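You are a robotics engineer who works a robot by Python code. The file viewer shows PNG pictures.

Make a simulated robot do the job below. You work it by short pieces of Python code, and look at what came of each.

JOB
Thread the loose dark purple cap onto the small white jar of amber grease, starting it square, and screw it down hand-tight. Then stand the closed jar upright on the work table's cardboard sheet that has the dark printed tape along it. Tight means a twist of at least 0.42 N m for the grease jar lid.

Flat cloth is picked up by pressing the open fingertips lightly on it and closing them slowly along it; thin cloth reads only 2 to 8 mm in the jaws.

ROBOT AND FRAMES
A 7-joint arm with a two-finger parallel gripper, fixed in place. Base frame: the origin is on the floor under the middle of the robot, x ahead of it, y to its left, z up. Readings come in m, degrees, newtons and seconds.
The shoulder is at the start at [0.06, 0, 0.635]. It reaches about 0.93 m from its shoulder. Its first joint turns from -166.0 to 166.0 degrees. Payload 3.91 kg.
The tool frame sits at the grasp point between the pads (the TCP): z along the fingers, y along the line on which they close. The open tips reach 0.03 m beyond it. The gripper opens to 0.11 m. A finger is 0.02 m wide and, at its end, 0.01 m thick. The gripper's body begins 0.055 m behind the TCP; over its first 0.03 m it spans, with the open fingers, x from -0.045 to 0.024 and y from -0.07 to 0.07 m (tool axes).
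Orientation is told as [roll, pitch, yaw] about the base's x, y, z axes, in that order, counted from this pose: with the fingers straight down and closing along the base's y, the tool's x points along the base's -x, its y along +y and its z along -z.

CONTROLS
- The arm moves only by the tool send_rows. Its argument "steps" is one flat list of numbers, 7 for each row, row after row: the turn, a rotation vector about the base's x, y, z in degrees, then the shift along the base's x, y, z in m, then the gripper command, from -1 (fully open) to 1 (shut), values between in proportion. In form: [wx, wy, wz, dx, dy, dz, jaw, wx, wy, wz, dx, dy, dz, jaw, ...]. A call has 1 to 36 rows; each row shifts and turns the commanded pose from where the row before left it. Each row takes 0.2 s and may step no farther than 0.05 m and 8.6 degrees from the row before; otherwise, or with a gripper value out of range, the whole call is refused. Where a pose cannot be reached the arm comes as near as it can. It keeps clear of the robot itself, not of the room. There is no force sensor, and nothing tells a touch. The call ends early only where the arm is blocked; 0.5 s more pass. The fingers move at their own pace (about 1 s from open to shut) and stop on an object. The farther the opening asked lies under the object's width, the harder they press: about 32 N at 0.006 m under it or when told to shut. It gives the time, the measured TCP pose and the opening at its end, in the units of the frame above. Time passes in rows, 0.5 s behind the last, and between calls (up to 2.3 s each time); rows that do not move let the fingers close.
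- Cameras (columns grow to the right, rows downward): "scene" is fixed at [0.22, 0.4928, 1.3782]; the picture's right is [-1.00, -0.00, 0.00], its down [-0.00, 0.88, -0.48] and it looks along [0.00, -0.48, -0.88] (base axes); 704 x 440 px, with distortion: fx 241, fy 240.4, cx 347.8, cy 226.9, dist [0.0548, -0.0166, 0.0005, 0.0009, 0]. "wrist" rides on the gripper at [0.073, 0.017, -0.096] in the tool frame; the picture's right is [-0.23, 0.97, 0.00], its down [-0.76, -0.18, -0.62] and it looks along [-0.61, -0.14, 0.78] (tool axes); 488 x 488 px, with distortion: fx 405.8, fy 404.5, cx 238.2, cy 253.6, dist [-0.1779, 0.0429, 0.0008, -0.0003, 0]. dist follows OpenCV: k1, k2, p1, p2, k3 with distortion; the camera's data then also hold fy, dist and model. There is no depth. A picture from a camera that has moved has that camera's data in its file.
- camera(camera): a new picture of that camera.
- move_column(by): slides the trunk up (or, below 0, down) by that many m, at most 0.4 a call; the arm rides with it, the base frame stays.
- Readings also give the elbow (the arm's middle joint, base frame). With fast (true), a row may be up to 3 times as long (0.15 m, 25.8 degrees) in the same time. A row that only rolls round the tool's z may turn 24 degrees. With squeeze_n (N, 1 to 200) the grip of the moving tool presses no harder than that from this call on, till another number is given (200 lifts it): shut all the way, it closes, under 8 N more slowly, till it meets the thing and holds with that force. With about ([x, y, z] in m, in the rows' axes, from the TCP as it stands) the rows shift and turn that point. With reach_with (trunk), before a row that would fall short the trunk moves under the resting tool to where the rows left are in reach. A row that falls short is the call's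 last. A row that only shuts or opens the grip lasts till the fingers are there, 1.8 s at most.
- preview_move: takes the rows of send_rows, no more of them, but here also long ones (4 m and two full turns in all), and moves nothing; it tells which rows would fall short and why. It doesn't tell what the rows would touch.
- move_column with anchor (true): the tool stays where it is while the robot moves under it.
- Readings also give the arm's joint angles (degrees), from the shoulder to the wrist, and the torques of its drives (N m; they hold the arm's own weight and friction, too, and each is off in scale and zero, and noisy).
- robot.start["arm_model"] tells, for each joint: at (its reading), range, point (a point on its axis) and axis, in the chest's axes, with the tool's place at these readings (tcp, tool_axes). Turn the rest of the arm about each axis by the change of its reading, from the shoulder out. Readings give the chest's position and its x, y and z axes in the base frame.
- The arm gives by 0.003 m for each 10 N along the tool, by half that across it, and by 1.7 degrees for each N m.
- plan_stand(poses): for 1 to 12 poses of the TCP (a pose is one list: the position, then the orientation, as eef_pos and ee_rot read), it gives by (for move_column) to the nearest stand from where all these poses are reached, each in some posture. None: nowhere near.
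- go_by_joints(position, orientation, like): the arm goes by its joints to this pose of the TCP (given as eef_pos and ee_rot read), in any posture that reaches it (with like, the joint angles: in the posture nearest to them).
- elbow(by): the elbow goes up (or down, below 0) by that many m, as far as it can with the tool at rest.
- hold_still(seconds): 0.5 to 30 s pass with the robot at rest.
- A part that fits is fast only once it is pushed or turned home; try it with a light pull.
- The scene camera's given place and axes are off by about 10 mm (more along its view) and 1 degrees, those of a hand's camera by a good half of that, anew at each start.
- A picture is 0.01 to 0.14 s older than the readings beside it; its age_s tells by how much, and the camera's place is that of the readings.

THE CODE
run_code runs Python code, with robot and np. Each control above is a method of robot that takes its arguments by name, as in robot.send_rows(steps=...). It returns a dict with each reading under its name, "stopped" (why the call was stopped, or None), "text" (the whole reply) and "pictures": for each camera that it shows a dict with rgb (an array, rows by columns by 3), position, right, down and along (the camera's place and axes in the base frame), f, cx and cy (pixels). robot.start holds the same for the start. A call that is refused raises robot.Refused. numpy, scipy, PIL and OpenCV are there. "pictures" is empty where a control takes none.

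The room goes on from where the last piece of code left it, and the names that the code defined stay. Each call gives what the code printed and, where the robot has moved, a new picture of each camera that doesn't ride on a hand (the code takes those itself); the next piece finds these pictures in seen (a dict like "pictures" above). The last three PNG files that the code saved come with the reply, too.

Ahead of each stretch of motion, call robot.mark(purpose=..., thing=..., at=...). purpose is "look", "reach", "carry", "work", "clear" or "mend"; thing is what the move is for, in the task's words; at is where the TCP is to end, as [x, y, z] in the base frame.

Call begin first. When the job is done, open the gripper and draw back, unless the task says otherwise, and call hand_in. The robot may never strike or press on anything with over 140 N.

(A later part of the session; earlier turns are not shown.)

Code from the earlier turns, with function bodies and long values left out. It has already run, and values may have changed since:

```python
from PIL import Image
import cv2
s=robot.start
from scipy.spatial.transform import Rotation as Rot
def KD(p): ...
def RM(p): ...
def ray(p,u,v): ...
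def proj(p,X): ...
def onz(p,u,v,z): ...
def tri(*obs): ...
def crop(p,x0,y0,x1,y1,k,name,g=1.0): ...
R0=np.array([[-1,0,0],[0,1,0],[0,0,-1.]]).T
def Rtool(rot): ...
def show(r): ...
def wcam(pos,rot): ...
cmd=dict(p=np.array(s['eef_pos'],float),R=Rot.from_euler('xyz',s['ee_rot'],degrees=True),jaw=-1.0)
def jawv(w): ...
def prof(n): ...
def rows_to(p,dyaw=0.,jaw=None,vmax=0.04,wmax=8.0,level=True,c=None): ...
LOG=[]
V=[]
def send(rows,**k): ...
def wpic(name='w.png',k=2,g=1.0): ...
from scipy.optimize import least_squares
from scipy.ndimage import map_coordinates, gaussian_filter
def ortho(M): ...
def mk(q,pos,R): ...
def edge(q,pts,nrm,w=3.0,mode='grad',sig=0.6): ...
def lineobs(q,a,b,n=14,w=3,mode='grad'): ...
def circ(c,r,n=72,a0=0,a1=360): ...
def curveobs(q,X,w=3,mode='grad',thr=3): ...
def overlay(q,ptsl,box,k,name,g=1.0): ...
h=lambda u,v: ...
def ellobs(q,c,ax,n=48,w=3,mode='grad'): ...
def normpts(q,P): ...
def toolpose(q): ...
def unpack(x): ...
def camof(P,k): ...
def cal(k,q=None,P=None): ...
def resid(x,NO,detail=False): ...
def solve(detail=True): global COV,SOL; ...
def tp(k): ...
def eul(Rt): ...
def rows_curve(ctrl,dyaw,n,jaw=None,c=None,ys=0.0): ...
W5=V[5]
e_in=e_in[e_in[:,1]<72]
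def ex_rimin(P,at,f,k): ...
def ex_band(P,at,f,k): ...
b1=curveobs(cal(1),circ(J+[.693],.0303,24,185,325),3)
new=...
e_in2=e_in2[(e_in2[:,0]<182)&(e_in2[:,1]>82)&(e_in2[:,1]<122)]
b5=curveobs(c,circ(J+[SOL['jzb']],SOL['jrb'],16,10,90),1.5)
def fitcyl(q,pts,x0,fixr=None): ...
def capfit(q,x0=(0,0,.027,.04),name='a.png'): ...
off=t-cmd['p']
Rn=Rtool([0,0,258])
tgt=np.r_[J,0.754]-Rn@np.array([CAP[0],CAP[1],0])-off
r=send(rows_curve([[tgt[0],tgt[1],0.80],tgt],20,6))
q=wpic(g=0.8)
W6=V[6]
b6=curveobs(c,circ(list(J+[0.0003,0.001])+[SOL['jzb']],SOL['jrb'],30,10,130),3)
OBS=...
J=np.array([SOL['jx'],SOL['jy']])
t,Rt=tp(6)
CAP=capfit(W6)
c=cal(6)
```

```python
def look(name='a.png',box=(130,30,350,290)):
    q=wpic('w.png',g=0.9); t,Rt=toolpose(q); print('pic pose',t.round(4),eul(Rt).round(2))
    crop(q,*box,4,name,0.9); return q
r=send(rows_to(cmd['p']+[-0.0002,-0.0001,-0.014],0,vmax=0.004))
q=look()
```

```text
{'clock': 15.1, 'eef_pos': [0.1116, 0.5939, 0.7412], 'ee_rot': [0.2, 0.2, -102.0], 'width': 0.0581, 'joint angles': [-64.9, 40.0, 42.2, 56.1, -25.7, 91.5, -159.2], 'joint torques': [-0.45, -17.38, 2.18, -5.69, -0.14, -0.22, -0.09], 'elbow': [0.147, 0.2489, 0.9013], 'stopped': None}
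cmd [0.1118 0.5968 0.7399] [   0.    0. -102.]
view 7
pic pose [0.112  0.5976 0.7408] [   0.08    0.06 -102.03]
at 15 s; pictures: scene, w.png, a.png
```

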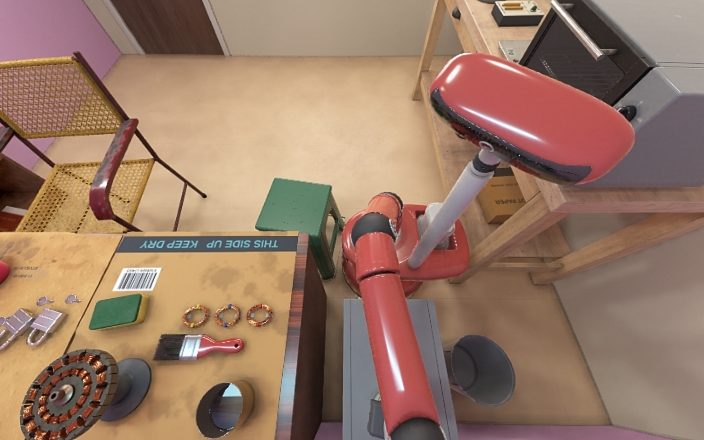

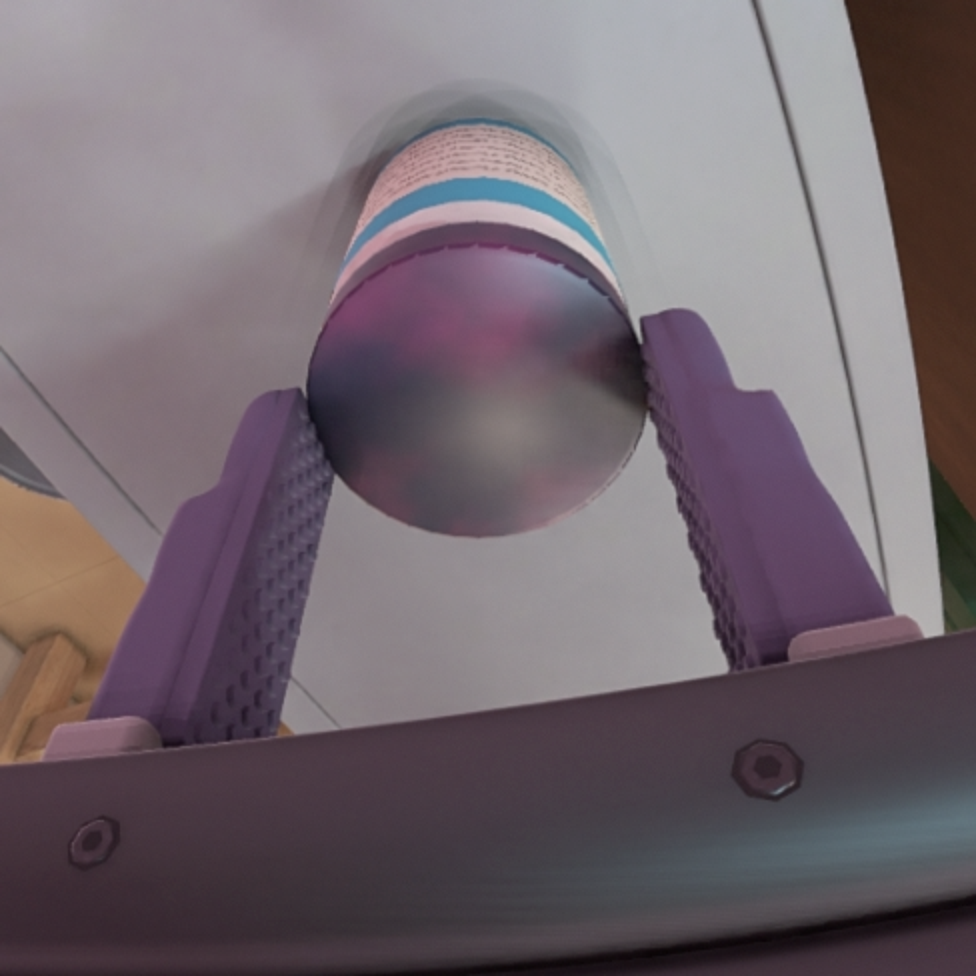

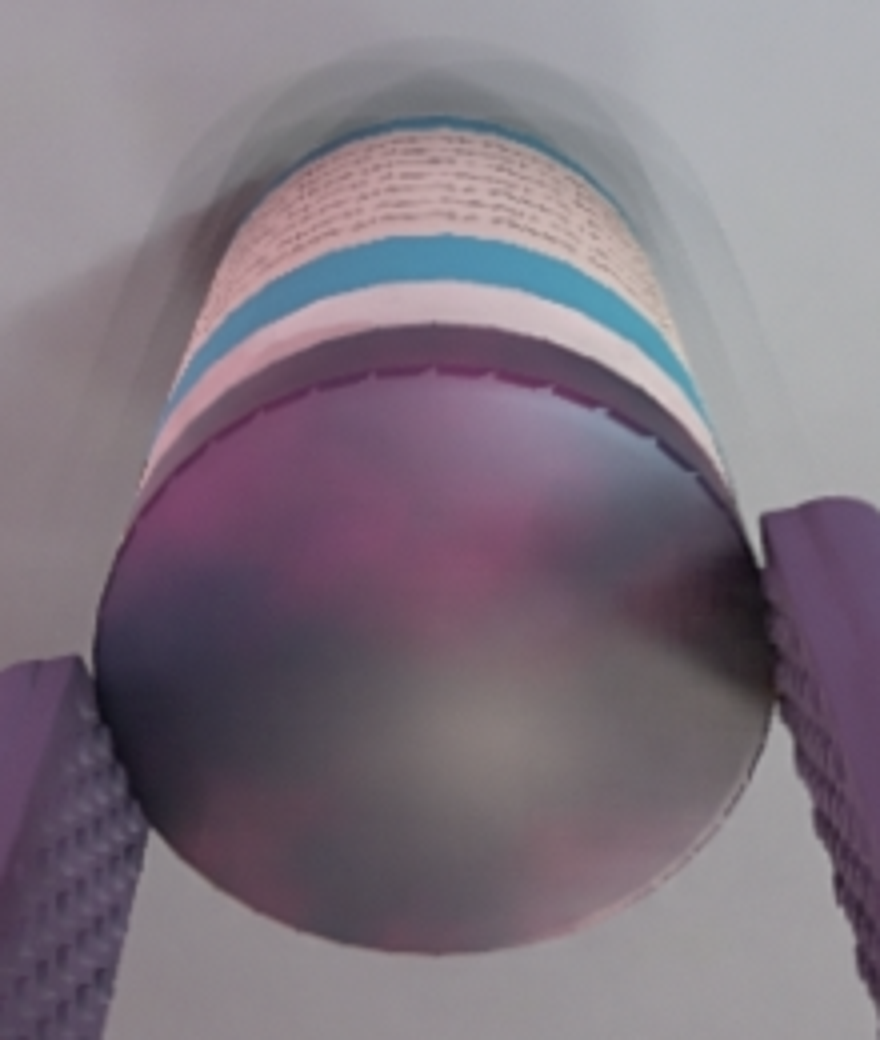

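```python
robot.mark(purpose='work',thing='dark purple cap',at=[float(J[0]),float(J[1]),0.737])
r=send(rows_to(cmd['p']+[0,0,-0.005],0,vmax=0.0025))
q=look()
CAP2=capfit(q,name='b.png')
```

```text
{'clock': 16.0, 'eef_pos': [0.1115, 0.5941, 0.7411], 'ee_rot': [0.1, 0.3, -102.1], 'width': 0.0581, 'joint angles': [-64.9, 40.0, 42.2, 56.1, -25.8, 91.3, -159.1], 'joint torques': [-0.87, -12.57, 1.69, -2.74, 0.14, 0.21, -0.02], 'elbow': [0.1475, 0.248, 0.9041], 'stopped': None}
cmd [0.1118 0.5968 0.7349] [   0.    0. -102.]
view 8
pic pose [0.1135 0.5965 0.742 ] [   0.06    0.22 -101.86]
cap in tool [-0.0007 -0.      0.028   0.0387] 0.78
at 16 s; pictures: scene, w.png, a.png, b.png
```

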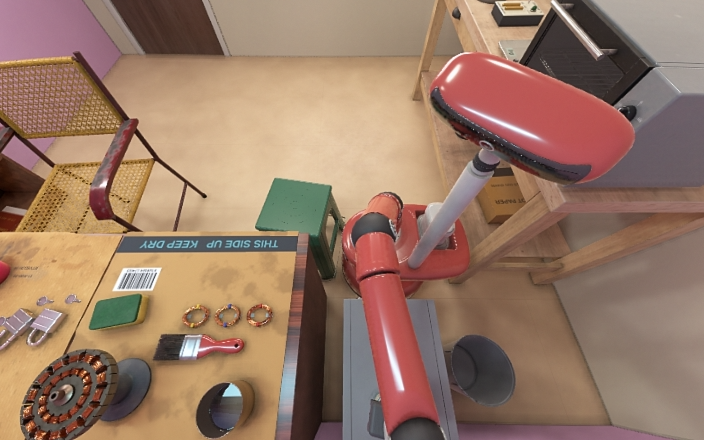

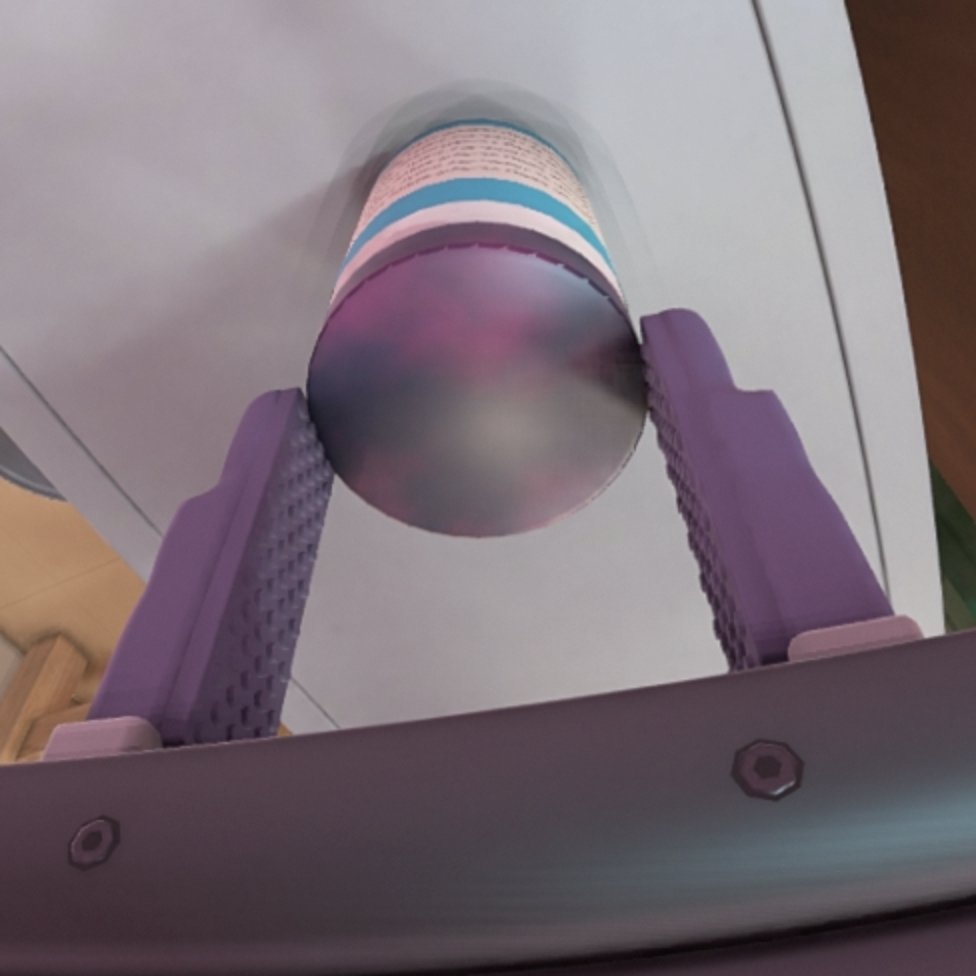

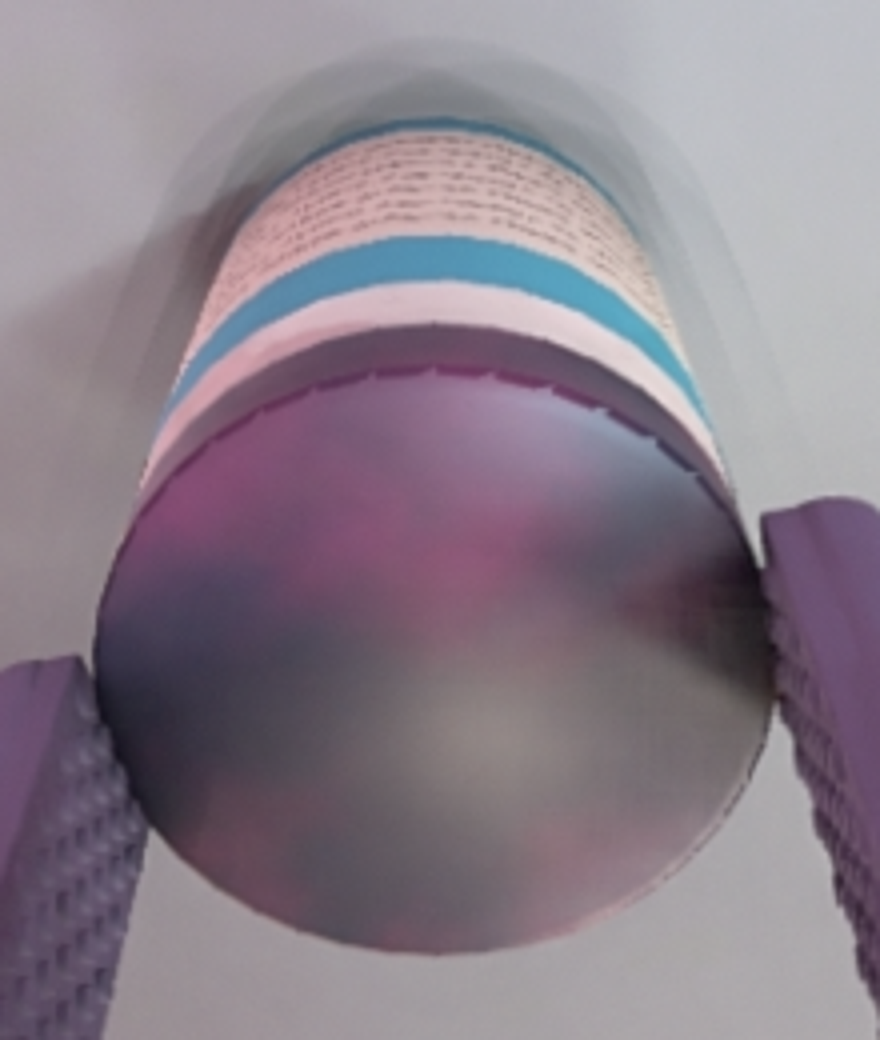

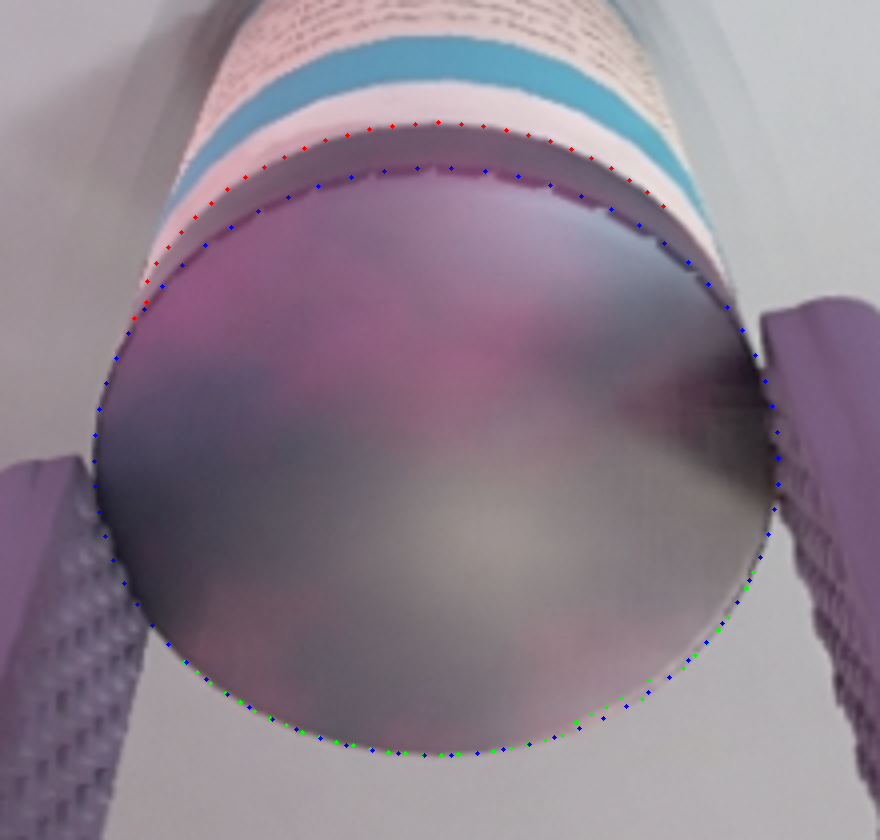

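```python
AM=s['arm_model']
def fk(r):
    qs=np.array(r['joint angles'])-np.array(AM['at']); R=np.eye(3);t=np.zeros(3);ax=[];pt=[]
    for a,p_,d in zip(AM['axis'],AM['point'],qs):
        a=np.array(a)/np.linalg.norm(a);p_=np.array(p_); ax.append(R@a);pt.append(R@p_+t)
        Rj=Rot.from_rotvec(a*np.radians(d)).as_matrix(); t=R@(p_-Rj@p_)+t; R=R@Rj
    tcp=R@np.array(AM['tcp'])+t
    Jv=np.array([np.cross(a,tcp-p_) for a,p_ in zip(ax,pt)]); return tcp,Jv,np.array(ax)
REF=LOG[5]
print(REF['eef_pos'])
def force(r):
    tcp,Jv,Jw=fk(r); d=np.array(r['joint torques'])-np.array(REF['joint torques'])
    A=np.c_[Jv,Jw[:,2]]; w=1/np.array([.5,1,.7,.5,.15,.2,.05])
    x=np.linalg.lstsq(A*w[:,None],d*w,rcond=None)[0]
    fz=(Jv[[1,3],2]@d[[1,3]])/(Jv[[1,3],2]@Jv[[1,3],2])
    print('hand pushes with F',x[:3].round(1),'fz only',round(fz,1),'j7 torque',r['joint torques'][6],'fk tcp',(tcp+np.array(r['chest position'])).round(4))
for r_ in LOG[-3:]: force(r_)
def jarfit(q,k):
    # jar axis and band height as seen from this view (band's upper and lower edge)
    c=cal(k,q); t,Rt=toolpose(q); az=np.degrees(np.arctan2(*(c['position'][:2]-J)[::-1]))
    x=np.array([*(t+Rt@[CAP[0],CAP[1],0.04])[:2],SOL['jzb']])
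    for it,w in enumerate((4,2)):
        a=curveobs(c,circ([x[0],x[1],x[2]],SOL['jrb'],30,az-55,az+55),w,'grad',8)
        n=normpts(q,a)@RM(c).T;o=c['position']
        def res(y):
            tt=(y[2]-o[2])/n[:,2];X=o+n*tt[:,None];return np.r_[(np.hypot(X[:,0]-y[0],X[:,1]-y[1])-SOL['jrb'])/tt*405,(y[2]-SOL['jzb'])/.0005]
        x=least_squares(res,x,loss='soft_l1',f_scale=.4,x_scale=.001).x
    return x,az,c
def unwrap(k,x=None,span=55):
    q=V[k]
    if x is None: x,az,c=jarfit(q,k)
    else: c=cal(k); az=np.degrees(np.arctan2(*(c['position'][:2]-x[:2])[::-1]))
    A=np.arange(0,360,0.5); Z=x[2]-np.linspace(-0.002,0.072,74)
    aa,zz=np.meshgrid(np.radians(A),Z)
    X=np.c_[x[0]+SOL['jrb']*np.cos(aa.ravel()),x[1]+SOL['jrb']*np.sin(aa.ravel()),zz.ravel()]
    P=proj(c,X).reshape(len(Z),len(A),2).astype(np.float32)
    im=cv2.remap(q['rgb'],P[...,0],P[...,1],cv2.INTER_CUBIC)
    m=np.abs((A-az+180)%360-180)<span; im[:,~m]=0
    return im,m,x
JX=np.array([J[0],J[1],SOL['jzb']])
U={1:unwrap(1,JX,65),5:unwrap(5,JX,40),6:unwrap(6),8:unwrap(8)}
for k in U: print(k,U[k][2].round(4))
def showU(ks,name='u.png'):
    a=np.vstack([U[k][0] for k in ks]); Image.fromarray(a).resize((1440,a.shape[0]*3),Image.BICUBIC).save(name)
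showU([1,5,6,8])
```

```text
[0.1122, 0.5957, 0.7546]
hand pushes with F [0. 0. 0.] fz only 0.0 j7 torque -0.03 fk tcp [0.1125 0.5927 0.7588]
hand pushes with F [-0.   1.8 -4.1] fz only -3.9 j7 torque -0.09 fk tcp [0.1124 0.5926 0.7448]
hand pushes with F [ -1.1  -0.2 -12.5] fz only -12.7 j7 torque -0.02 fk tcp [0.1115 0.5928 0.7464]
1 [0.1122 0.597  0.6926]
5 [0.1122 0.597  0.6926]
6 [0.1122 0.597  0.6926]
8 [0.1134 0.5961 0.6926]
at 16 s; pictures: u.png
```

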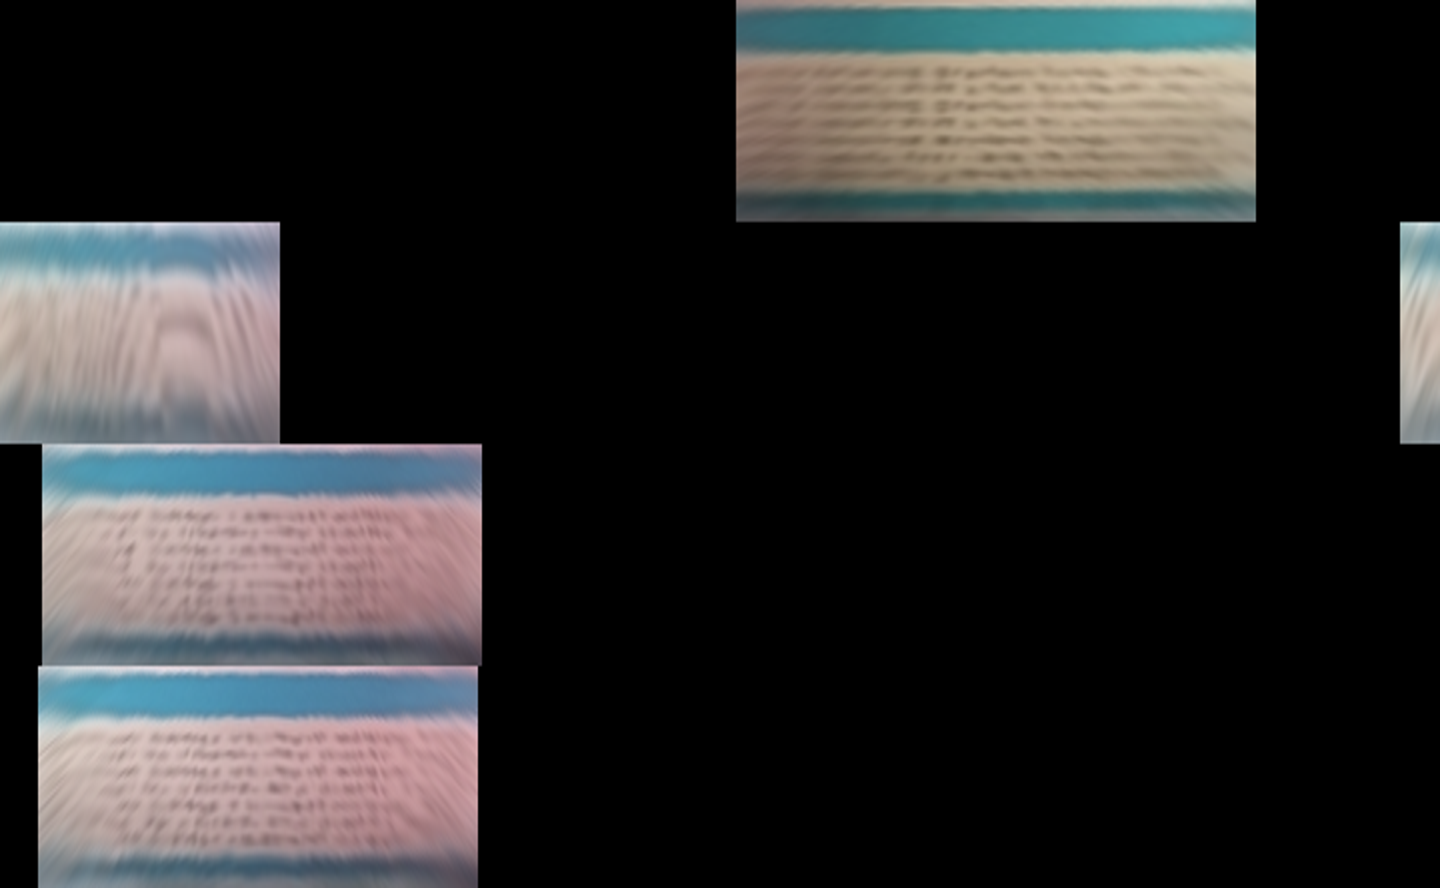

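```python
def rows_turn(dyaw,dz,w=8.0,cap=None,c=None):
    c=c or cmd; cap=CAP if cap is None else cap
    n=int(np.ceil(abs(dyaw)/w)); n+= n>2
    o=np.array([cap[0],cap[1],0.]); R_=c['R']; ctr=c['p']+R_.as_matrix()@R0@o
    out=[];Rp=R_;pp=c['p'].copy()
    for t in prof(n):
        Rn=Rot.from_euler('z',dyaw*t,degrees=True)*R_; pn=ctr-Rn.as_matrix()@R0@o+[0,0,dz*t]
        out.append(list((Rn*Rp.inv()).as_rotvec(degrees=True))+list(pn-pp)+[c['jaw']]); Rp,pp=Rn,pn
    c['p'],c['R']=pp,Rp; return out
robot.mark(purpose='work',thing='dark purple cap',at=[float(J[0]),float(J[1]),0.738])
r=send(rows_turn(-120,-0.001)); force(r)
q=look(); k=len(V)-1; U[k]=unwrap(k); print(U[k][2].round(4)); showU([1,8,k])
```

```text
{'clock': 19.5, 'eef_pos': [0.1134, 0.5941, 0.7399], 'ee_rot': [-0.2, -0.2, 138.5], 'width': 0.0581, 'joint angles': [-74.6, 36.1, 20.2, 56.6, -11.7, 88.5, -46.9], 'joint torques': [-0.97, -10.79, 0.24, -1.11, 0.37, 0.27, 0.08], 'elbow': [0.1123, 0.2417, 0.9156], 'stopped': None}
cmd [0.1122 0.5956 0.7339] [  0.   0. 138.]
hand pushes with F [ -1.4  -0.6 -15.9] fz only -15.5 j7 torque 0.08 fk tcp [0.1123 0.5919 0.7451]
view 9
pic pose [0.113  0.5957 0.741 ] [ -0.07  -0.32 138.46]
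[0.1125 0.5963 0.6926]
at 20 s; pictures: scene, w.png, a.png, u.png
```

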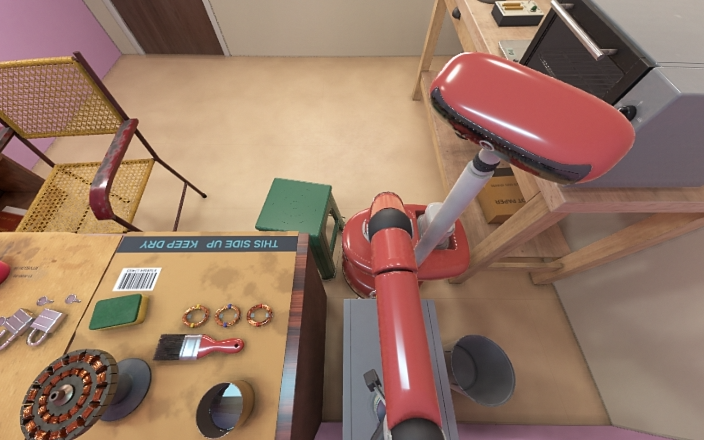

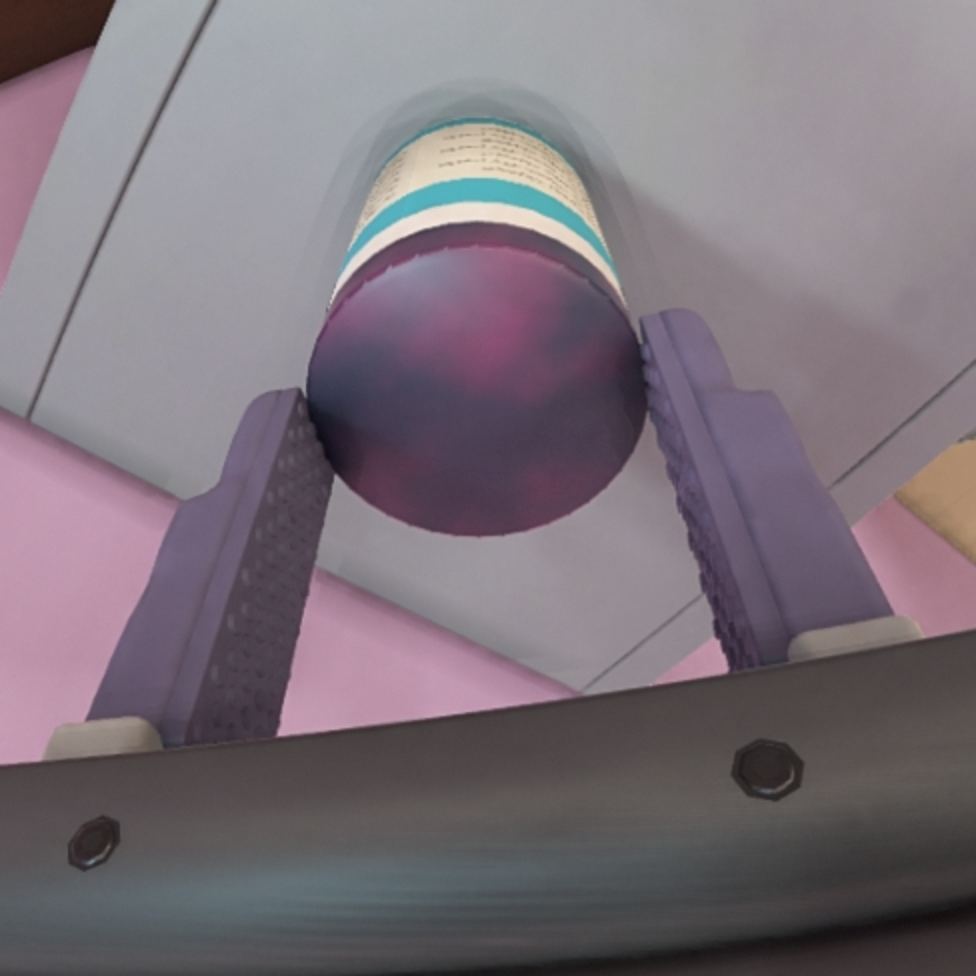

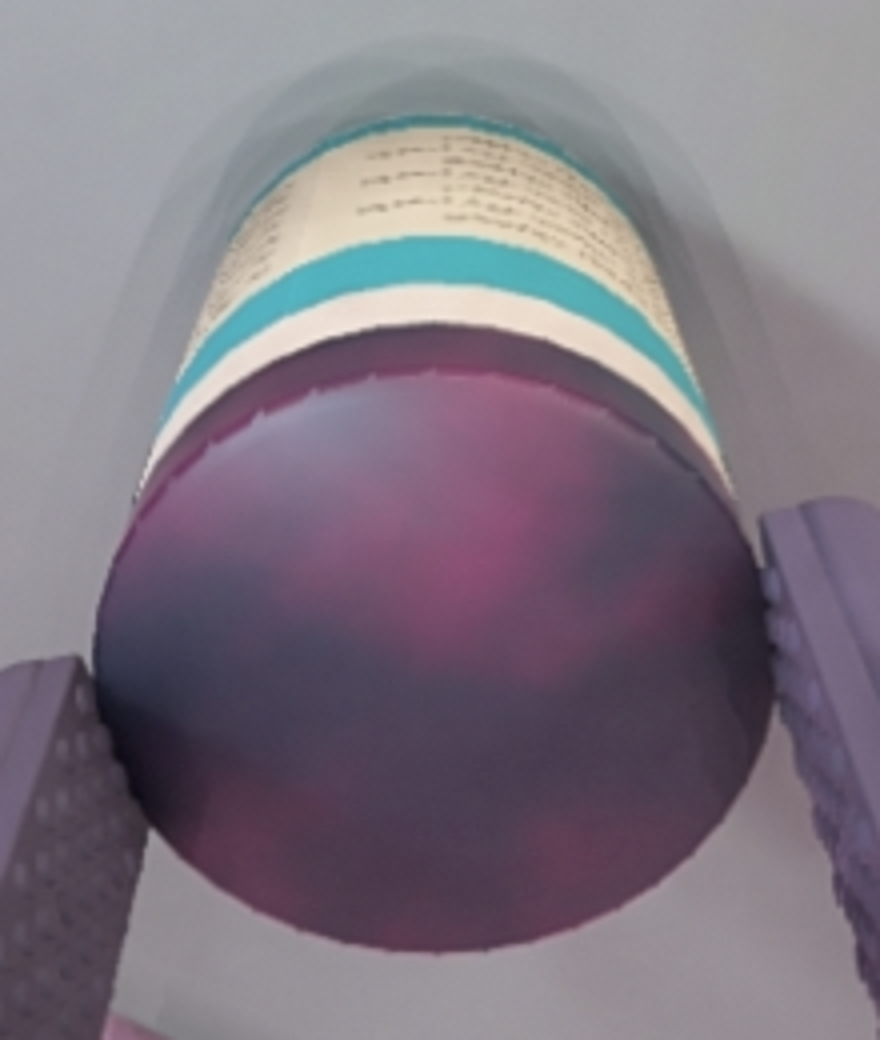

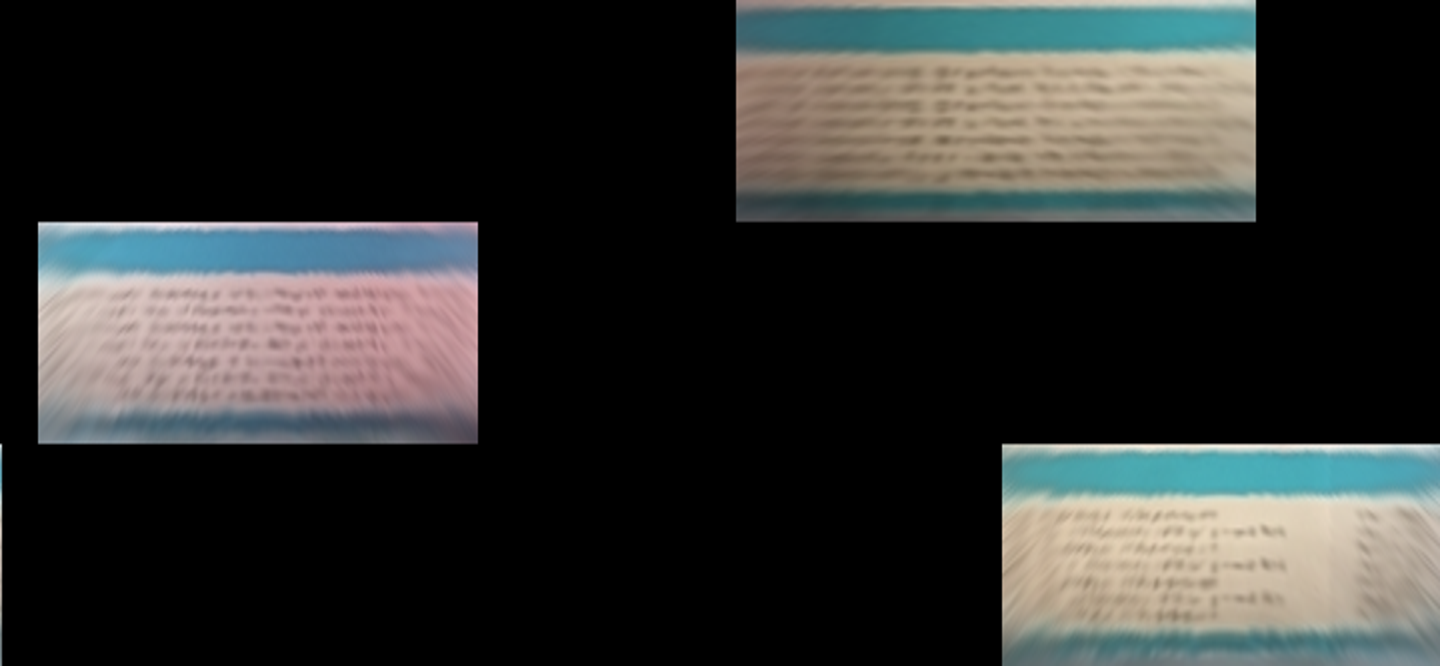

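```python
r=send(rows_turn(-125,-0.003)); force(r)
q=look(); k=len(V)-1; U[k]=unwrap(k); print(U[k][2].round(4)); showU([1,8,9,k])
```

```text
{'clock': 23.4, 'eef_pos': [0.112, 0.5938, 0.7391], 'ee_rot': [0.1, -0.3, 13.1], 'width': 0.0581, 'joint angles': [-87.6, 35.3, -5.1, 56.5, 2.8, 88.0, 70.3], 'joint torques': [0.02, -10.18, -0.17, -0.86, 0.35, 0.13, 0.06], 'elbow': [0.0776, 0.2459, 0.9188], 'stopped': None}
cmd [0.111  0.5959 0.7309] [ 0.  0. 13.]
hand pushes with F [ -0.2   0.  -16.2] fz only -16.2 j7 torque 0.06 fk tcp [0.1119 0.5919 0.7438]
view 10
pic pose [0.1118 0.5977 0.7387] [ 0.11 -0.23 13.3 ]
[0.1121 0.5978 0.6925]
at 23 s; pictures: scene, w.png, a.png, u.png
```

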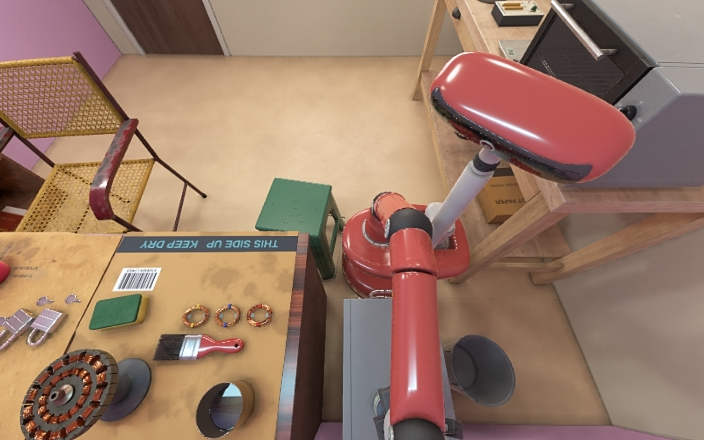

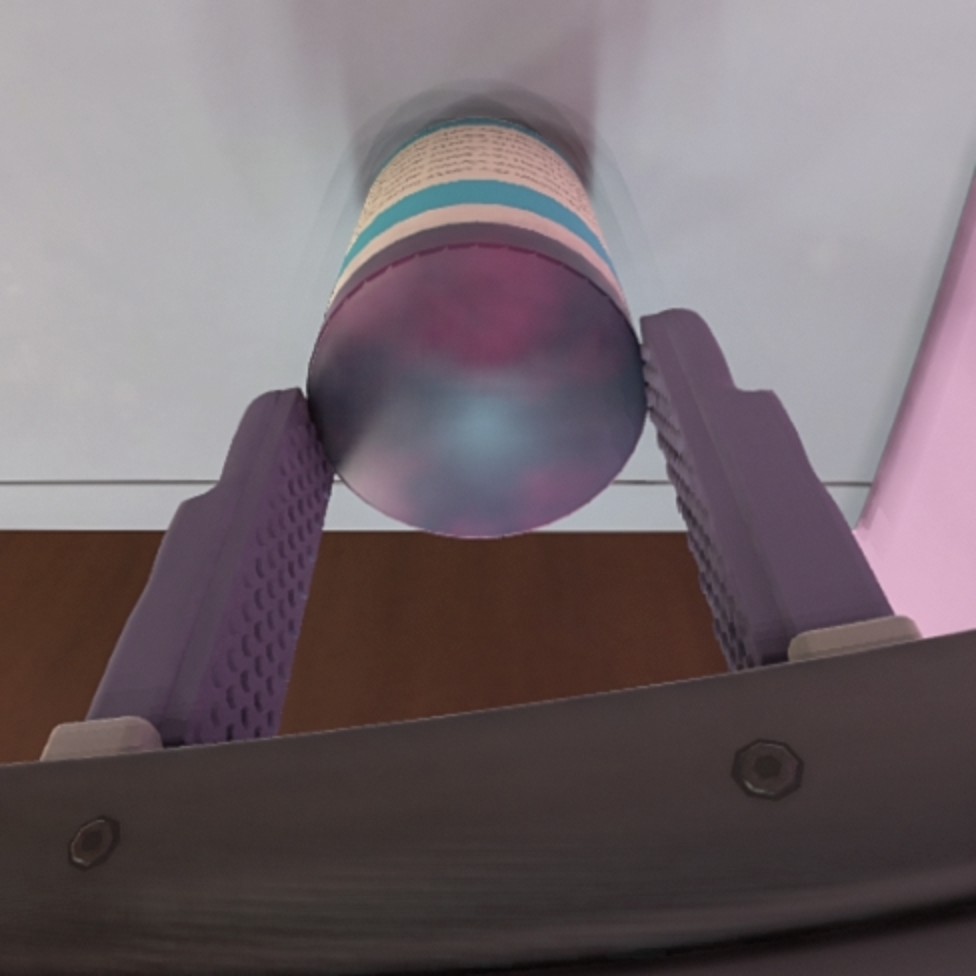

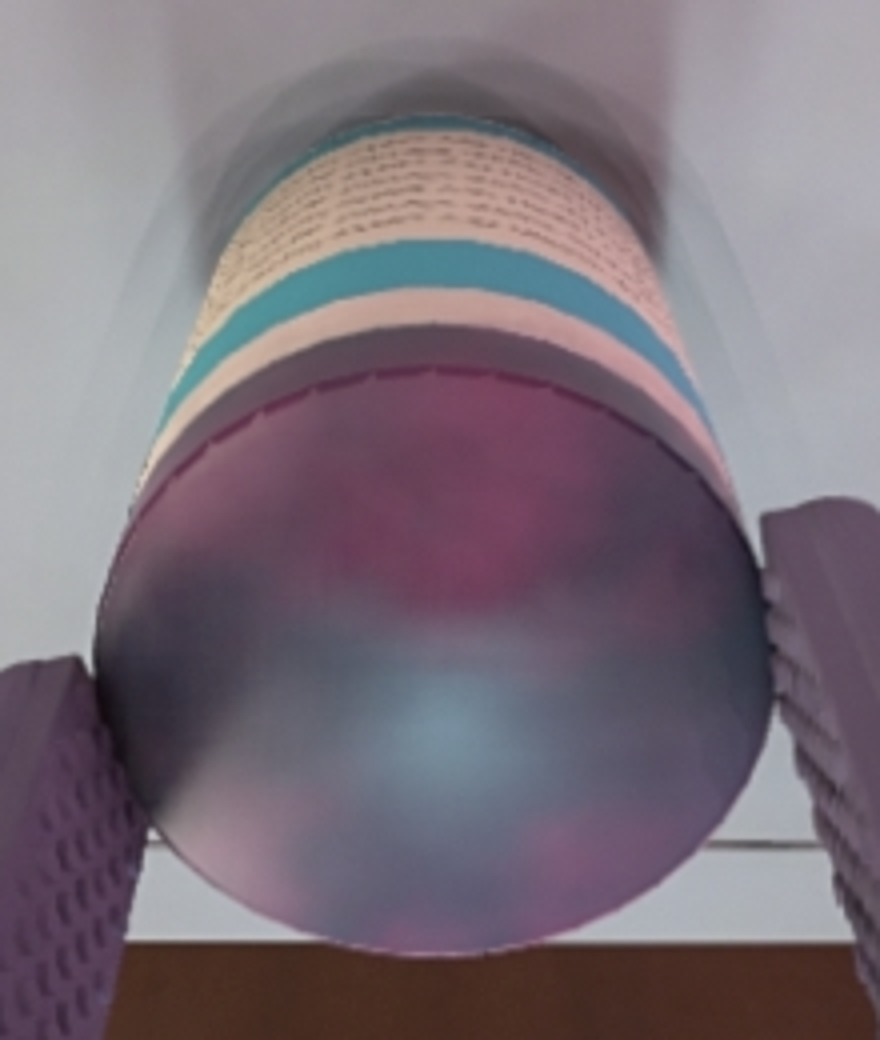

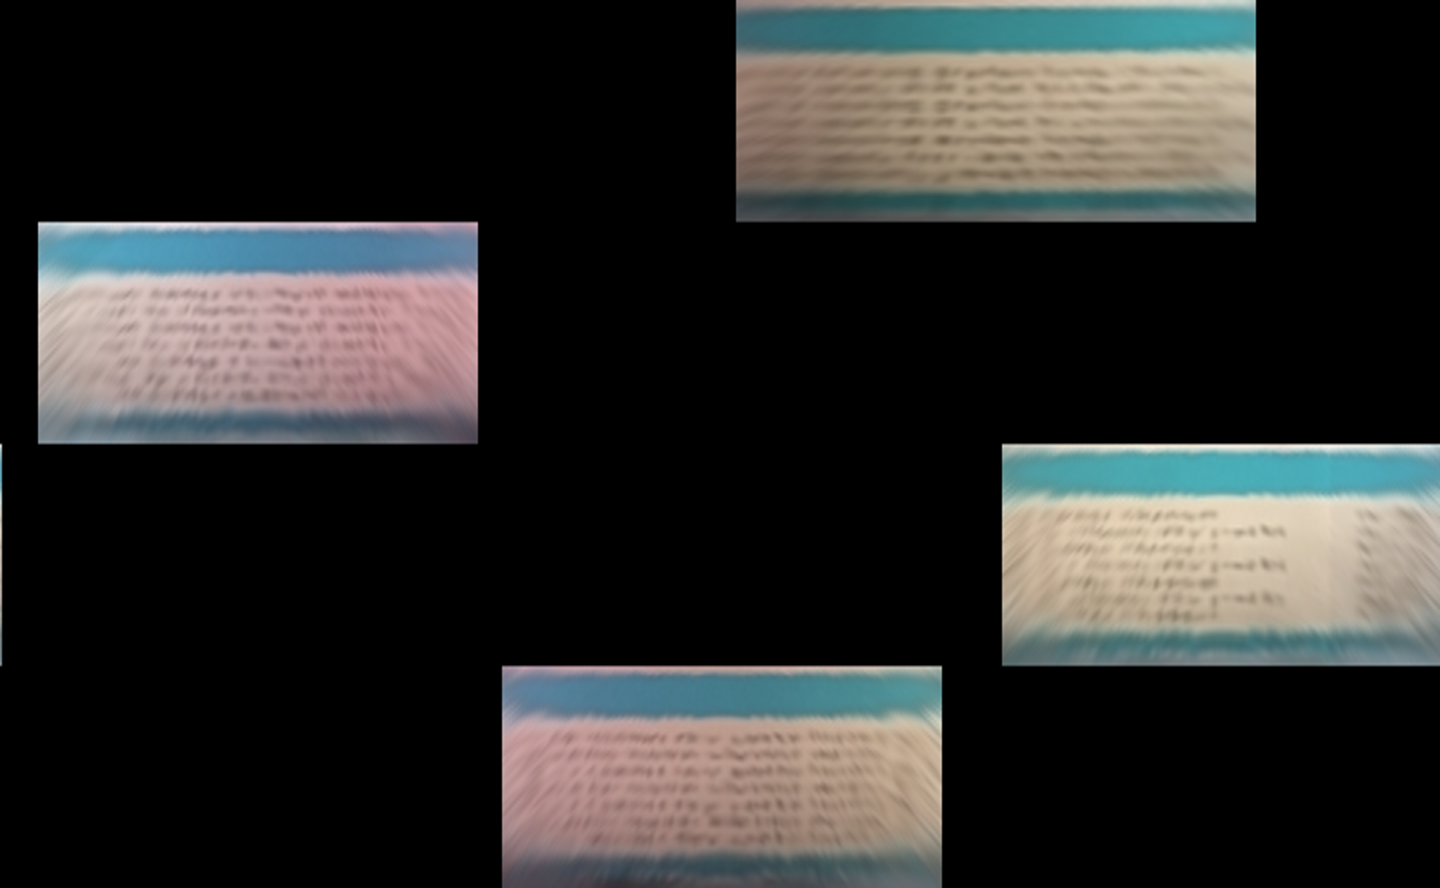

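```python
print(LOG[-1]['text'].split('\n')[7])
r=send(rows_turn(-100,-0.002)); force(r); print(r['text'].split('\n')[7])
q=look(); k=len(V)-1; U[k]=unwrap(k); print(U[k][2].round(4)); showU([8,10,k]); CAP2=capfit(q,name='b.png')
```

```text
joints allow a turn about the tool's z of: [110.0, -260.0]
{'clock': 26.4, 'eef_pos': [0.1116, 0.5941, 0.7388], 'ee_rot': [0.0, 0.4, -86.5], 'width': 0.0582, 'joint angles': [-96.5, 36.6, -22.8, 56.8, 13.5, 88.3, 164.0], 'joint torques': [-0.82, -7.93, -0.92, 0.24, 0.12, -0.1, 0.22], 'elbow': [0.0444, 0.2526, 0.9143], 'stopped': None}
cmd [0.1117 0.5968 0.7289] [  0.   0. -87.]
hand pushes with F [  0.2   1.1 -19.3] fz only -20.2 j7 torque 0.22 fk tcp [0.1118 0.5926 0.7424]
joints allow a turn about the tool's z of: [10.0, -360.0]
view 11
pic pose [0.1133 0.5951 0.7375] [  0.03   0.34 -86.38]
[0.1135 0.5952 0.6925]
cap in tool [-0.001  -0.      0.0282  0.0397] 0.91
at 26 s; pictures: scene, a.png, u.png, b.png
```

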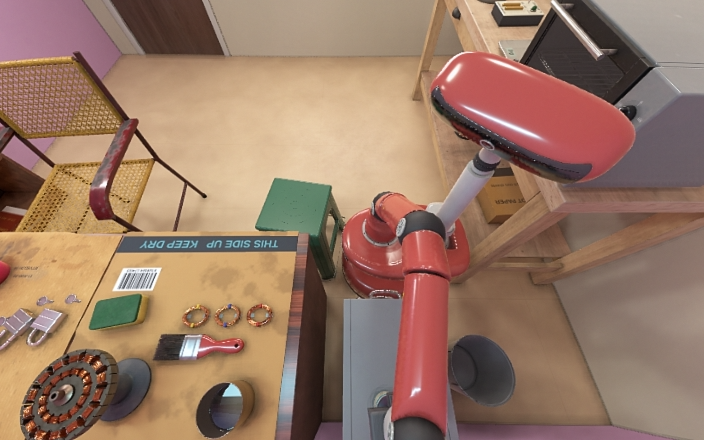

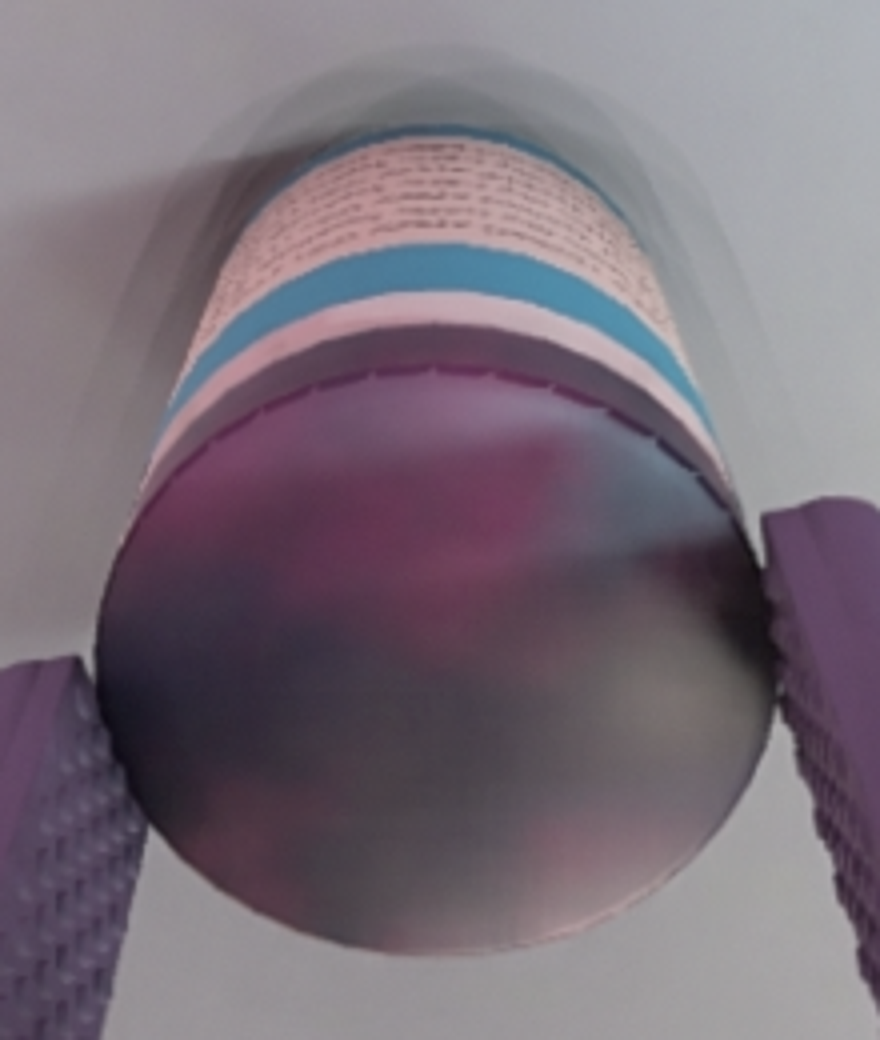

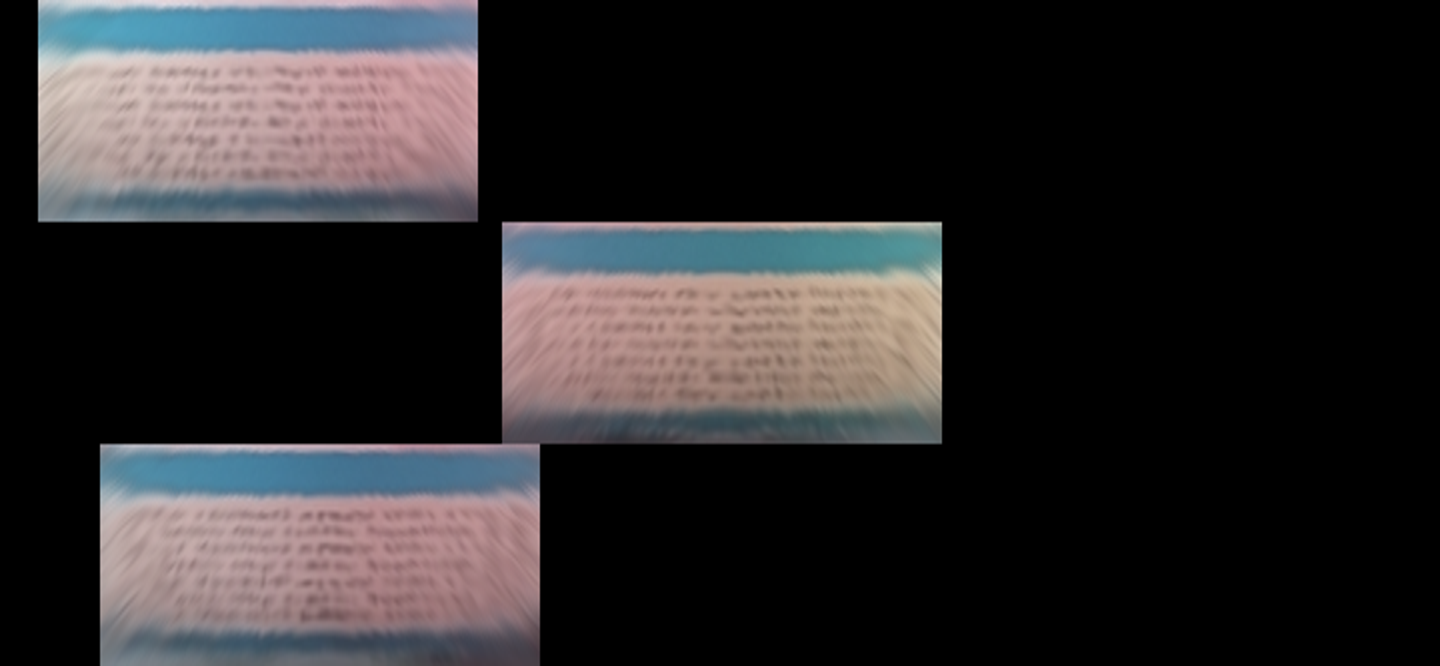

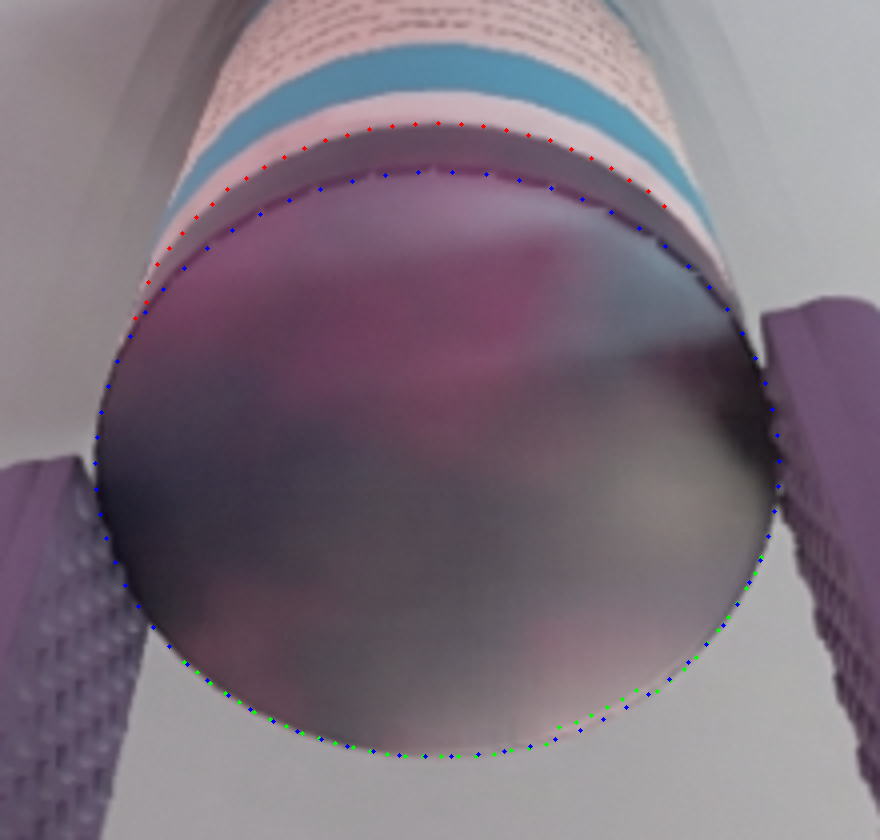

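```python
from scipy.ndimage import gaussian_filter1d
def feat(k,span=38):
    im,m,x=U[k]; g=im.astype(float).mean(2)[21:62]
    idx=np.where(m)[0]; cen=np.degrees(np.angle(np.exp(1j*np.radians(idx*.5)).mean()))%360
    mm=np.abs((np.arange(720)*.5-cen+180)%360-180)<span
    g=gaussian_filter(g,(.8,1.2),mode='wrap')/(gaussian_filter1d(g,9,axis=1,mode='wrap')+1); g=g-g[:,mm].mean(1,keepdims=True); g[:,~mm]=0
    return g,mm
def match(k,ref,top=3):
    a,ma=feat(k);b,mb=feat(ref);out=[]
    for sft in range(-360,360):
        m=ma&np.roll(mb,sft)
        if m.sum()<40: continue
        best=max((a[2:-2,m]*np.roll(b,(dz,sft),(0,1))[2:-2,m]).sum()/np.sqrt((a[2:-2,m]**2).sum()*(np.roll(b,(dz,sft),(0,1))[2:-2,m]**2).sum()) for dz in(-1,0,1))
        out.append((best*np.sqrt(m.sum()/150),best,sft*.5))
    out.sort(reverse=True);res=[]
    for o in out:
        if all(abs(o[2]-r_[2])>3 for r_ in res): res.append(o)
        if len(res)==top:break
    print(k,'vs',ref,[(round(x[1],2),x[2]) for x in res])
for a,b in [(8,6),(9,1),(10,1),(11,8),(11,10),(11,1)]: match(a,b)
for k_ in (8,9,10,11):
    q_=V[k_]; ct=cal('t',q_); 
    a=curveobs(ct,circ([-.0007,0,0.048-0.0007*(k_-8)],SOL['jrb'],30,-50,50),3,'grad',8); n=normpts(q_,a)@RM(ct).T;o=ct['position']
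    f=least_squares(lambda y:(np.hypot(*(o+n*((y[0]-o[2])/n[:,2])[:,None])[:,:2].T-np.array([[-.0007],[0]]))-SOL['jrb'])*3000,[0.048],loss='soft_l1',x_scale=.001); print(k_,'band below tool',f.x.round(5))
```

```text
8 vs 6 [(0.6, 0.0), (0.22, -19.5), (0.23, 30.5)]
9 vs 1 [(0.46, 0.5), (0.23, 67.0), (0.34, 105.5)]
10 vs 1 [(0.25, -102.0), (0.25, -30.0), (0.18, -56.5)]
11 vs 8 [(0.58, -9.0), (0.23, 11.5), (0.25, 54.0)]
11 vs 10 [(0.24, -86.0), (0.27, -145.0), (0.32, -154.5)]
11 vs 1 [(0.19, -167.5), (0.18, 174.5), (0.19, -150.0)]
8 band below tool [0.04974]
9 band below tool [0.04904]
10 band below tool [0.04789]
11 band below tool [0.04684]
at 26 s; pictures: none, as the robot has not moved
```

```python
def rows_roll(dyaw,n,c=None):
    c=c or cmd; out=[];tp_=0
    for t in prof(n):
        out.append([0,0,dyaw*(t-tp_),0,0,0,c['jaw']]); tp_=t
    c['R']=Rot.from_euler('z',dyaw,degrees=True)*c['R']; return out
robot.mark(purpose='reach',thing='dark purple cap',at=[float(J[0]),float(J[1]),0.7345])
rows=rows_to([cmd['p'][0],cmd['p'][1],0.7375],0,vmax=0.005)
rows+=rows_to(cmd['p'],0,jaw=jawv(0.072))
rows+=rows_roll(100,6)
rows+=rows_to([0.1117,0.5961,0.7340],0,jaw=jawv(0.066))
rows+=rows_to(cmd['p'],0,jaw=jawv(0.059))+rows_to(cmd['p'],0,jaw=1.0)
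r=send(rows); force(r)
q=look(); k=len(V)-1; CAP3=capfit(q,x0=(0,0,.0245,.0355),name='b.png'); CAP=CAP3
U[k]=unwrap(k); print(U[k][2].round(4)); match(k,10)
```

```text
{'clock': 29.6, 'eef_pos': [0.1125, 0.5947, 0.7325], 'ee_rot': [-0.4, -0.1, 13.1], 'width': 0.0582, 'joint angles': [-87.9, 35.3, -5.6, 57.5, 3.1, 87.4, 70.2], 'joint torques': [-0.56, -18.4, -0.64, -6.56, 0.15, 0.13, 0.02], 'elbow': [0.0743, 0.2478, 0.9205], 'stopped': None}
cmd [0.1117 0.5961 0.734 ] [ 0.  0. 13.]
hand pushes with F [-0.   0.2 -0.9] fz only -1.7 j7 torque 0.02 fk tcp [0.1134 0.5926 0.7389]
view 12
pic pose [0.1124 0.5959 0.7339] [-0.34 -0.11 13.07]
cap in tool [ 0.0005 -0.0001  0.0227  0.0337] 0.35
[0.1118 0.5956 0.6926]
12 vs 10 [(0.58, -8.5), (0.32, 46.5), (0.19, 12.0)]
at 30 s; pictures: scene, w.png, a.png, b.png
```

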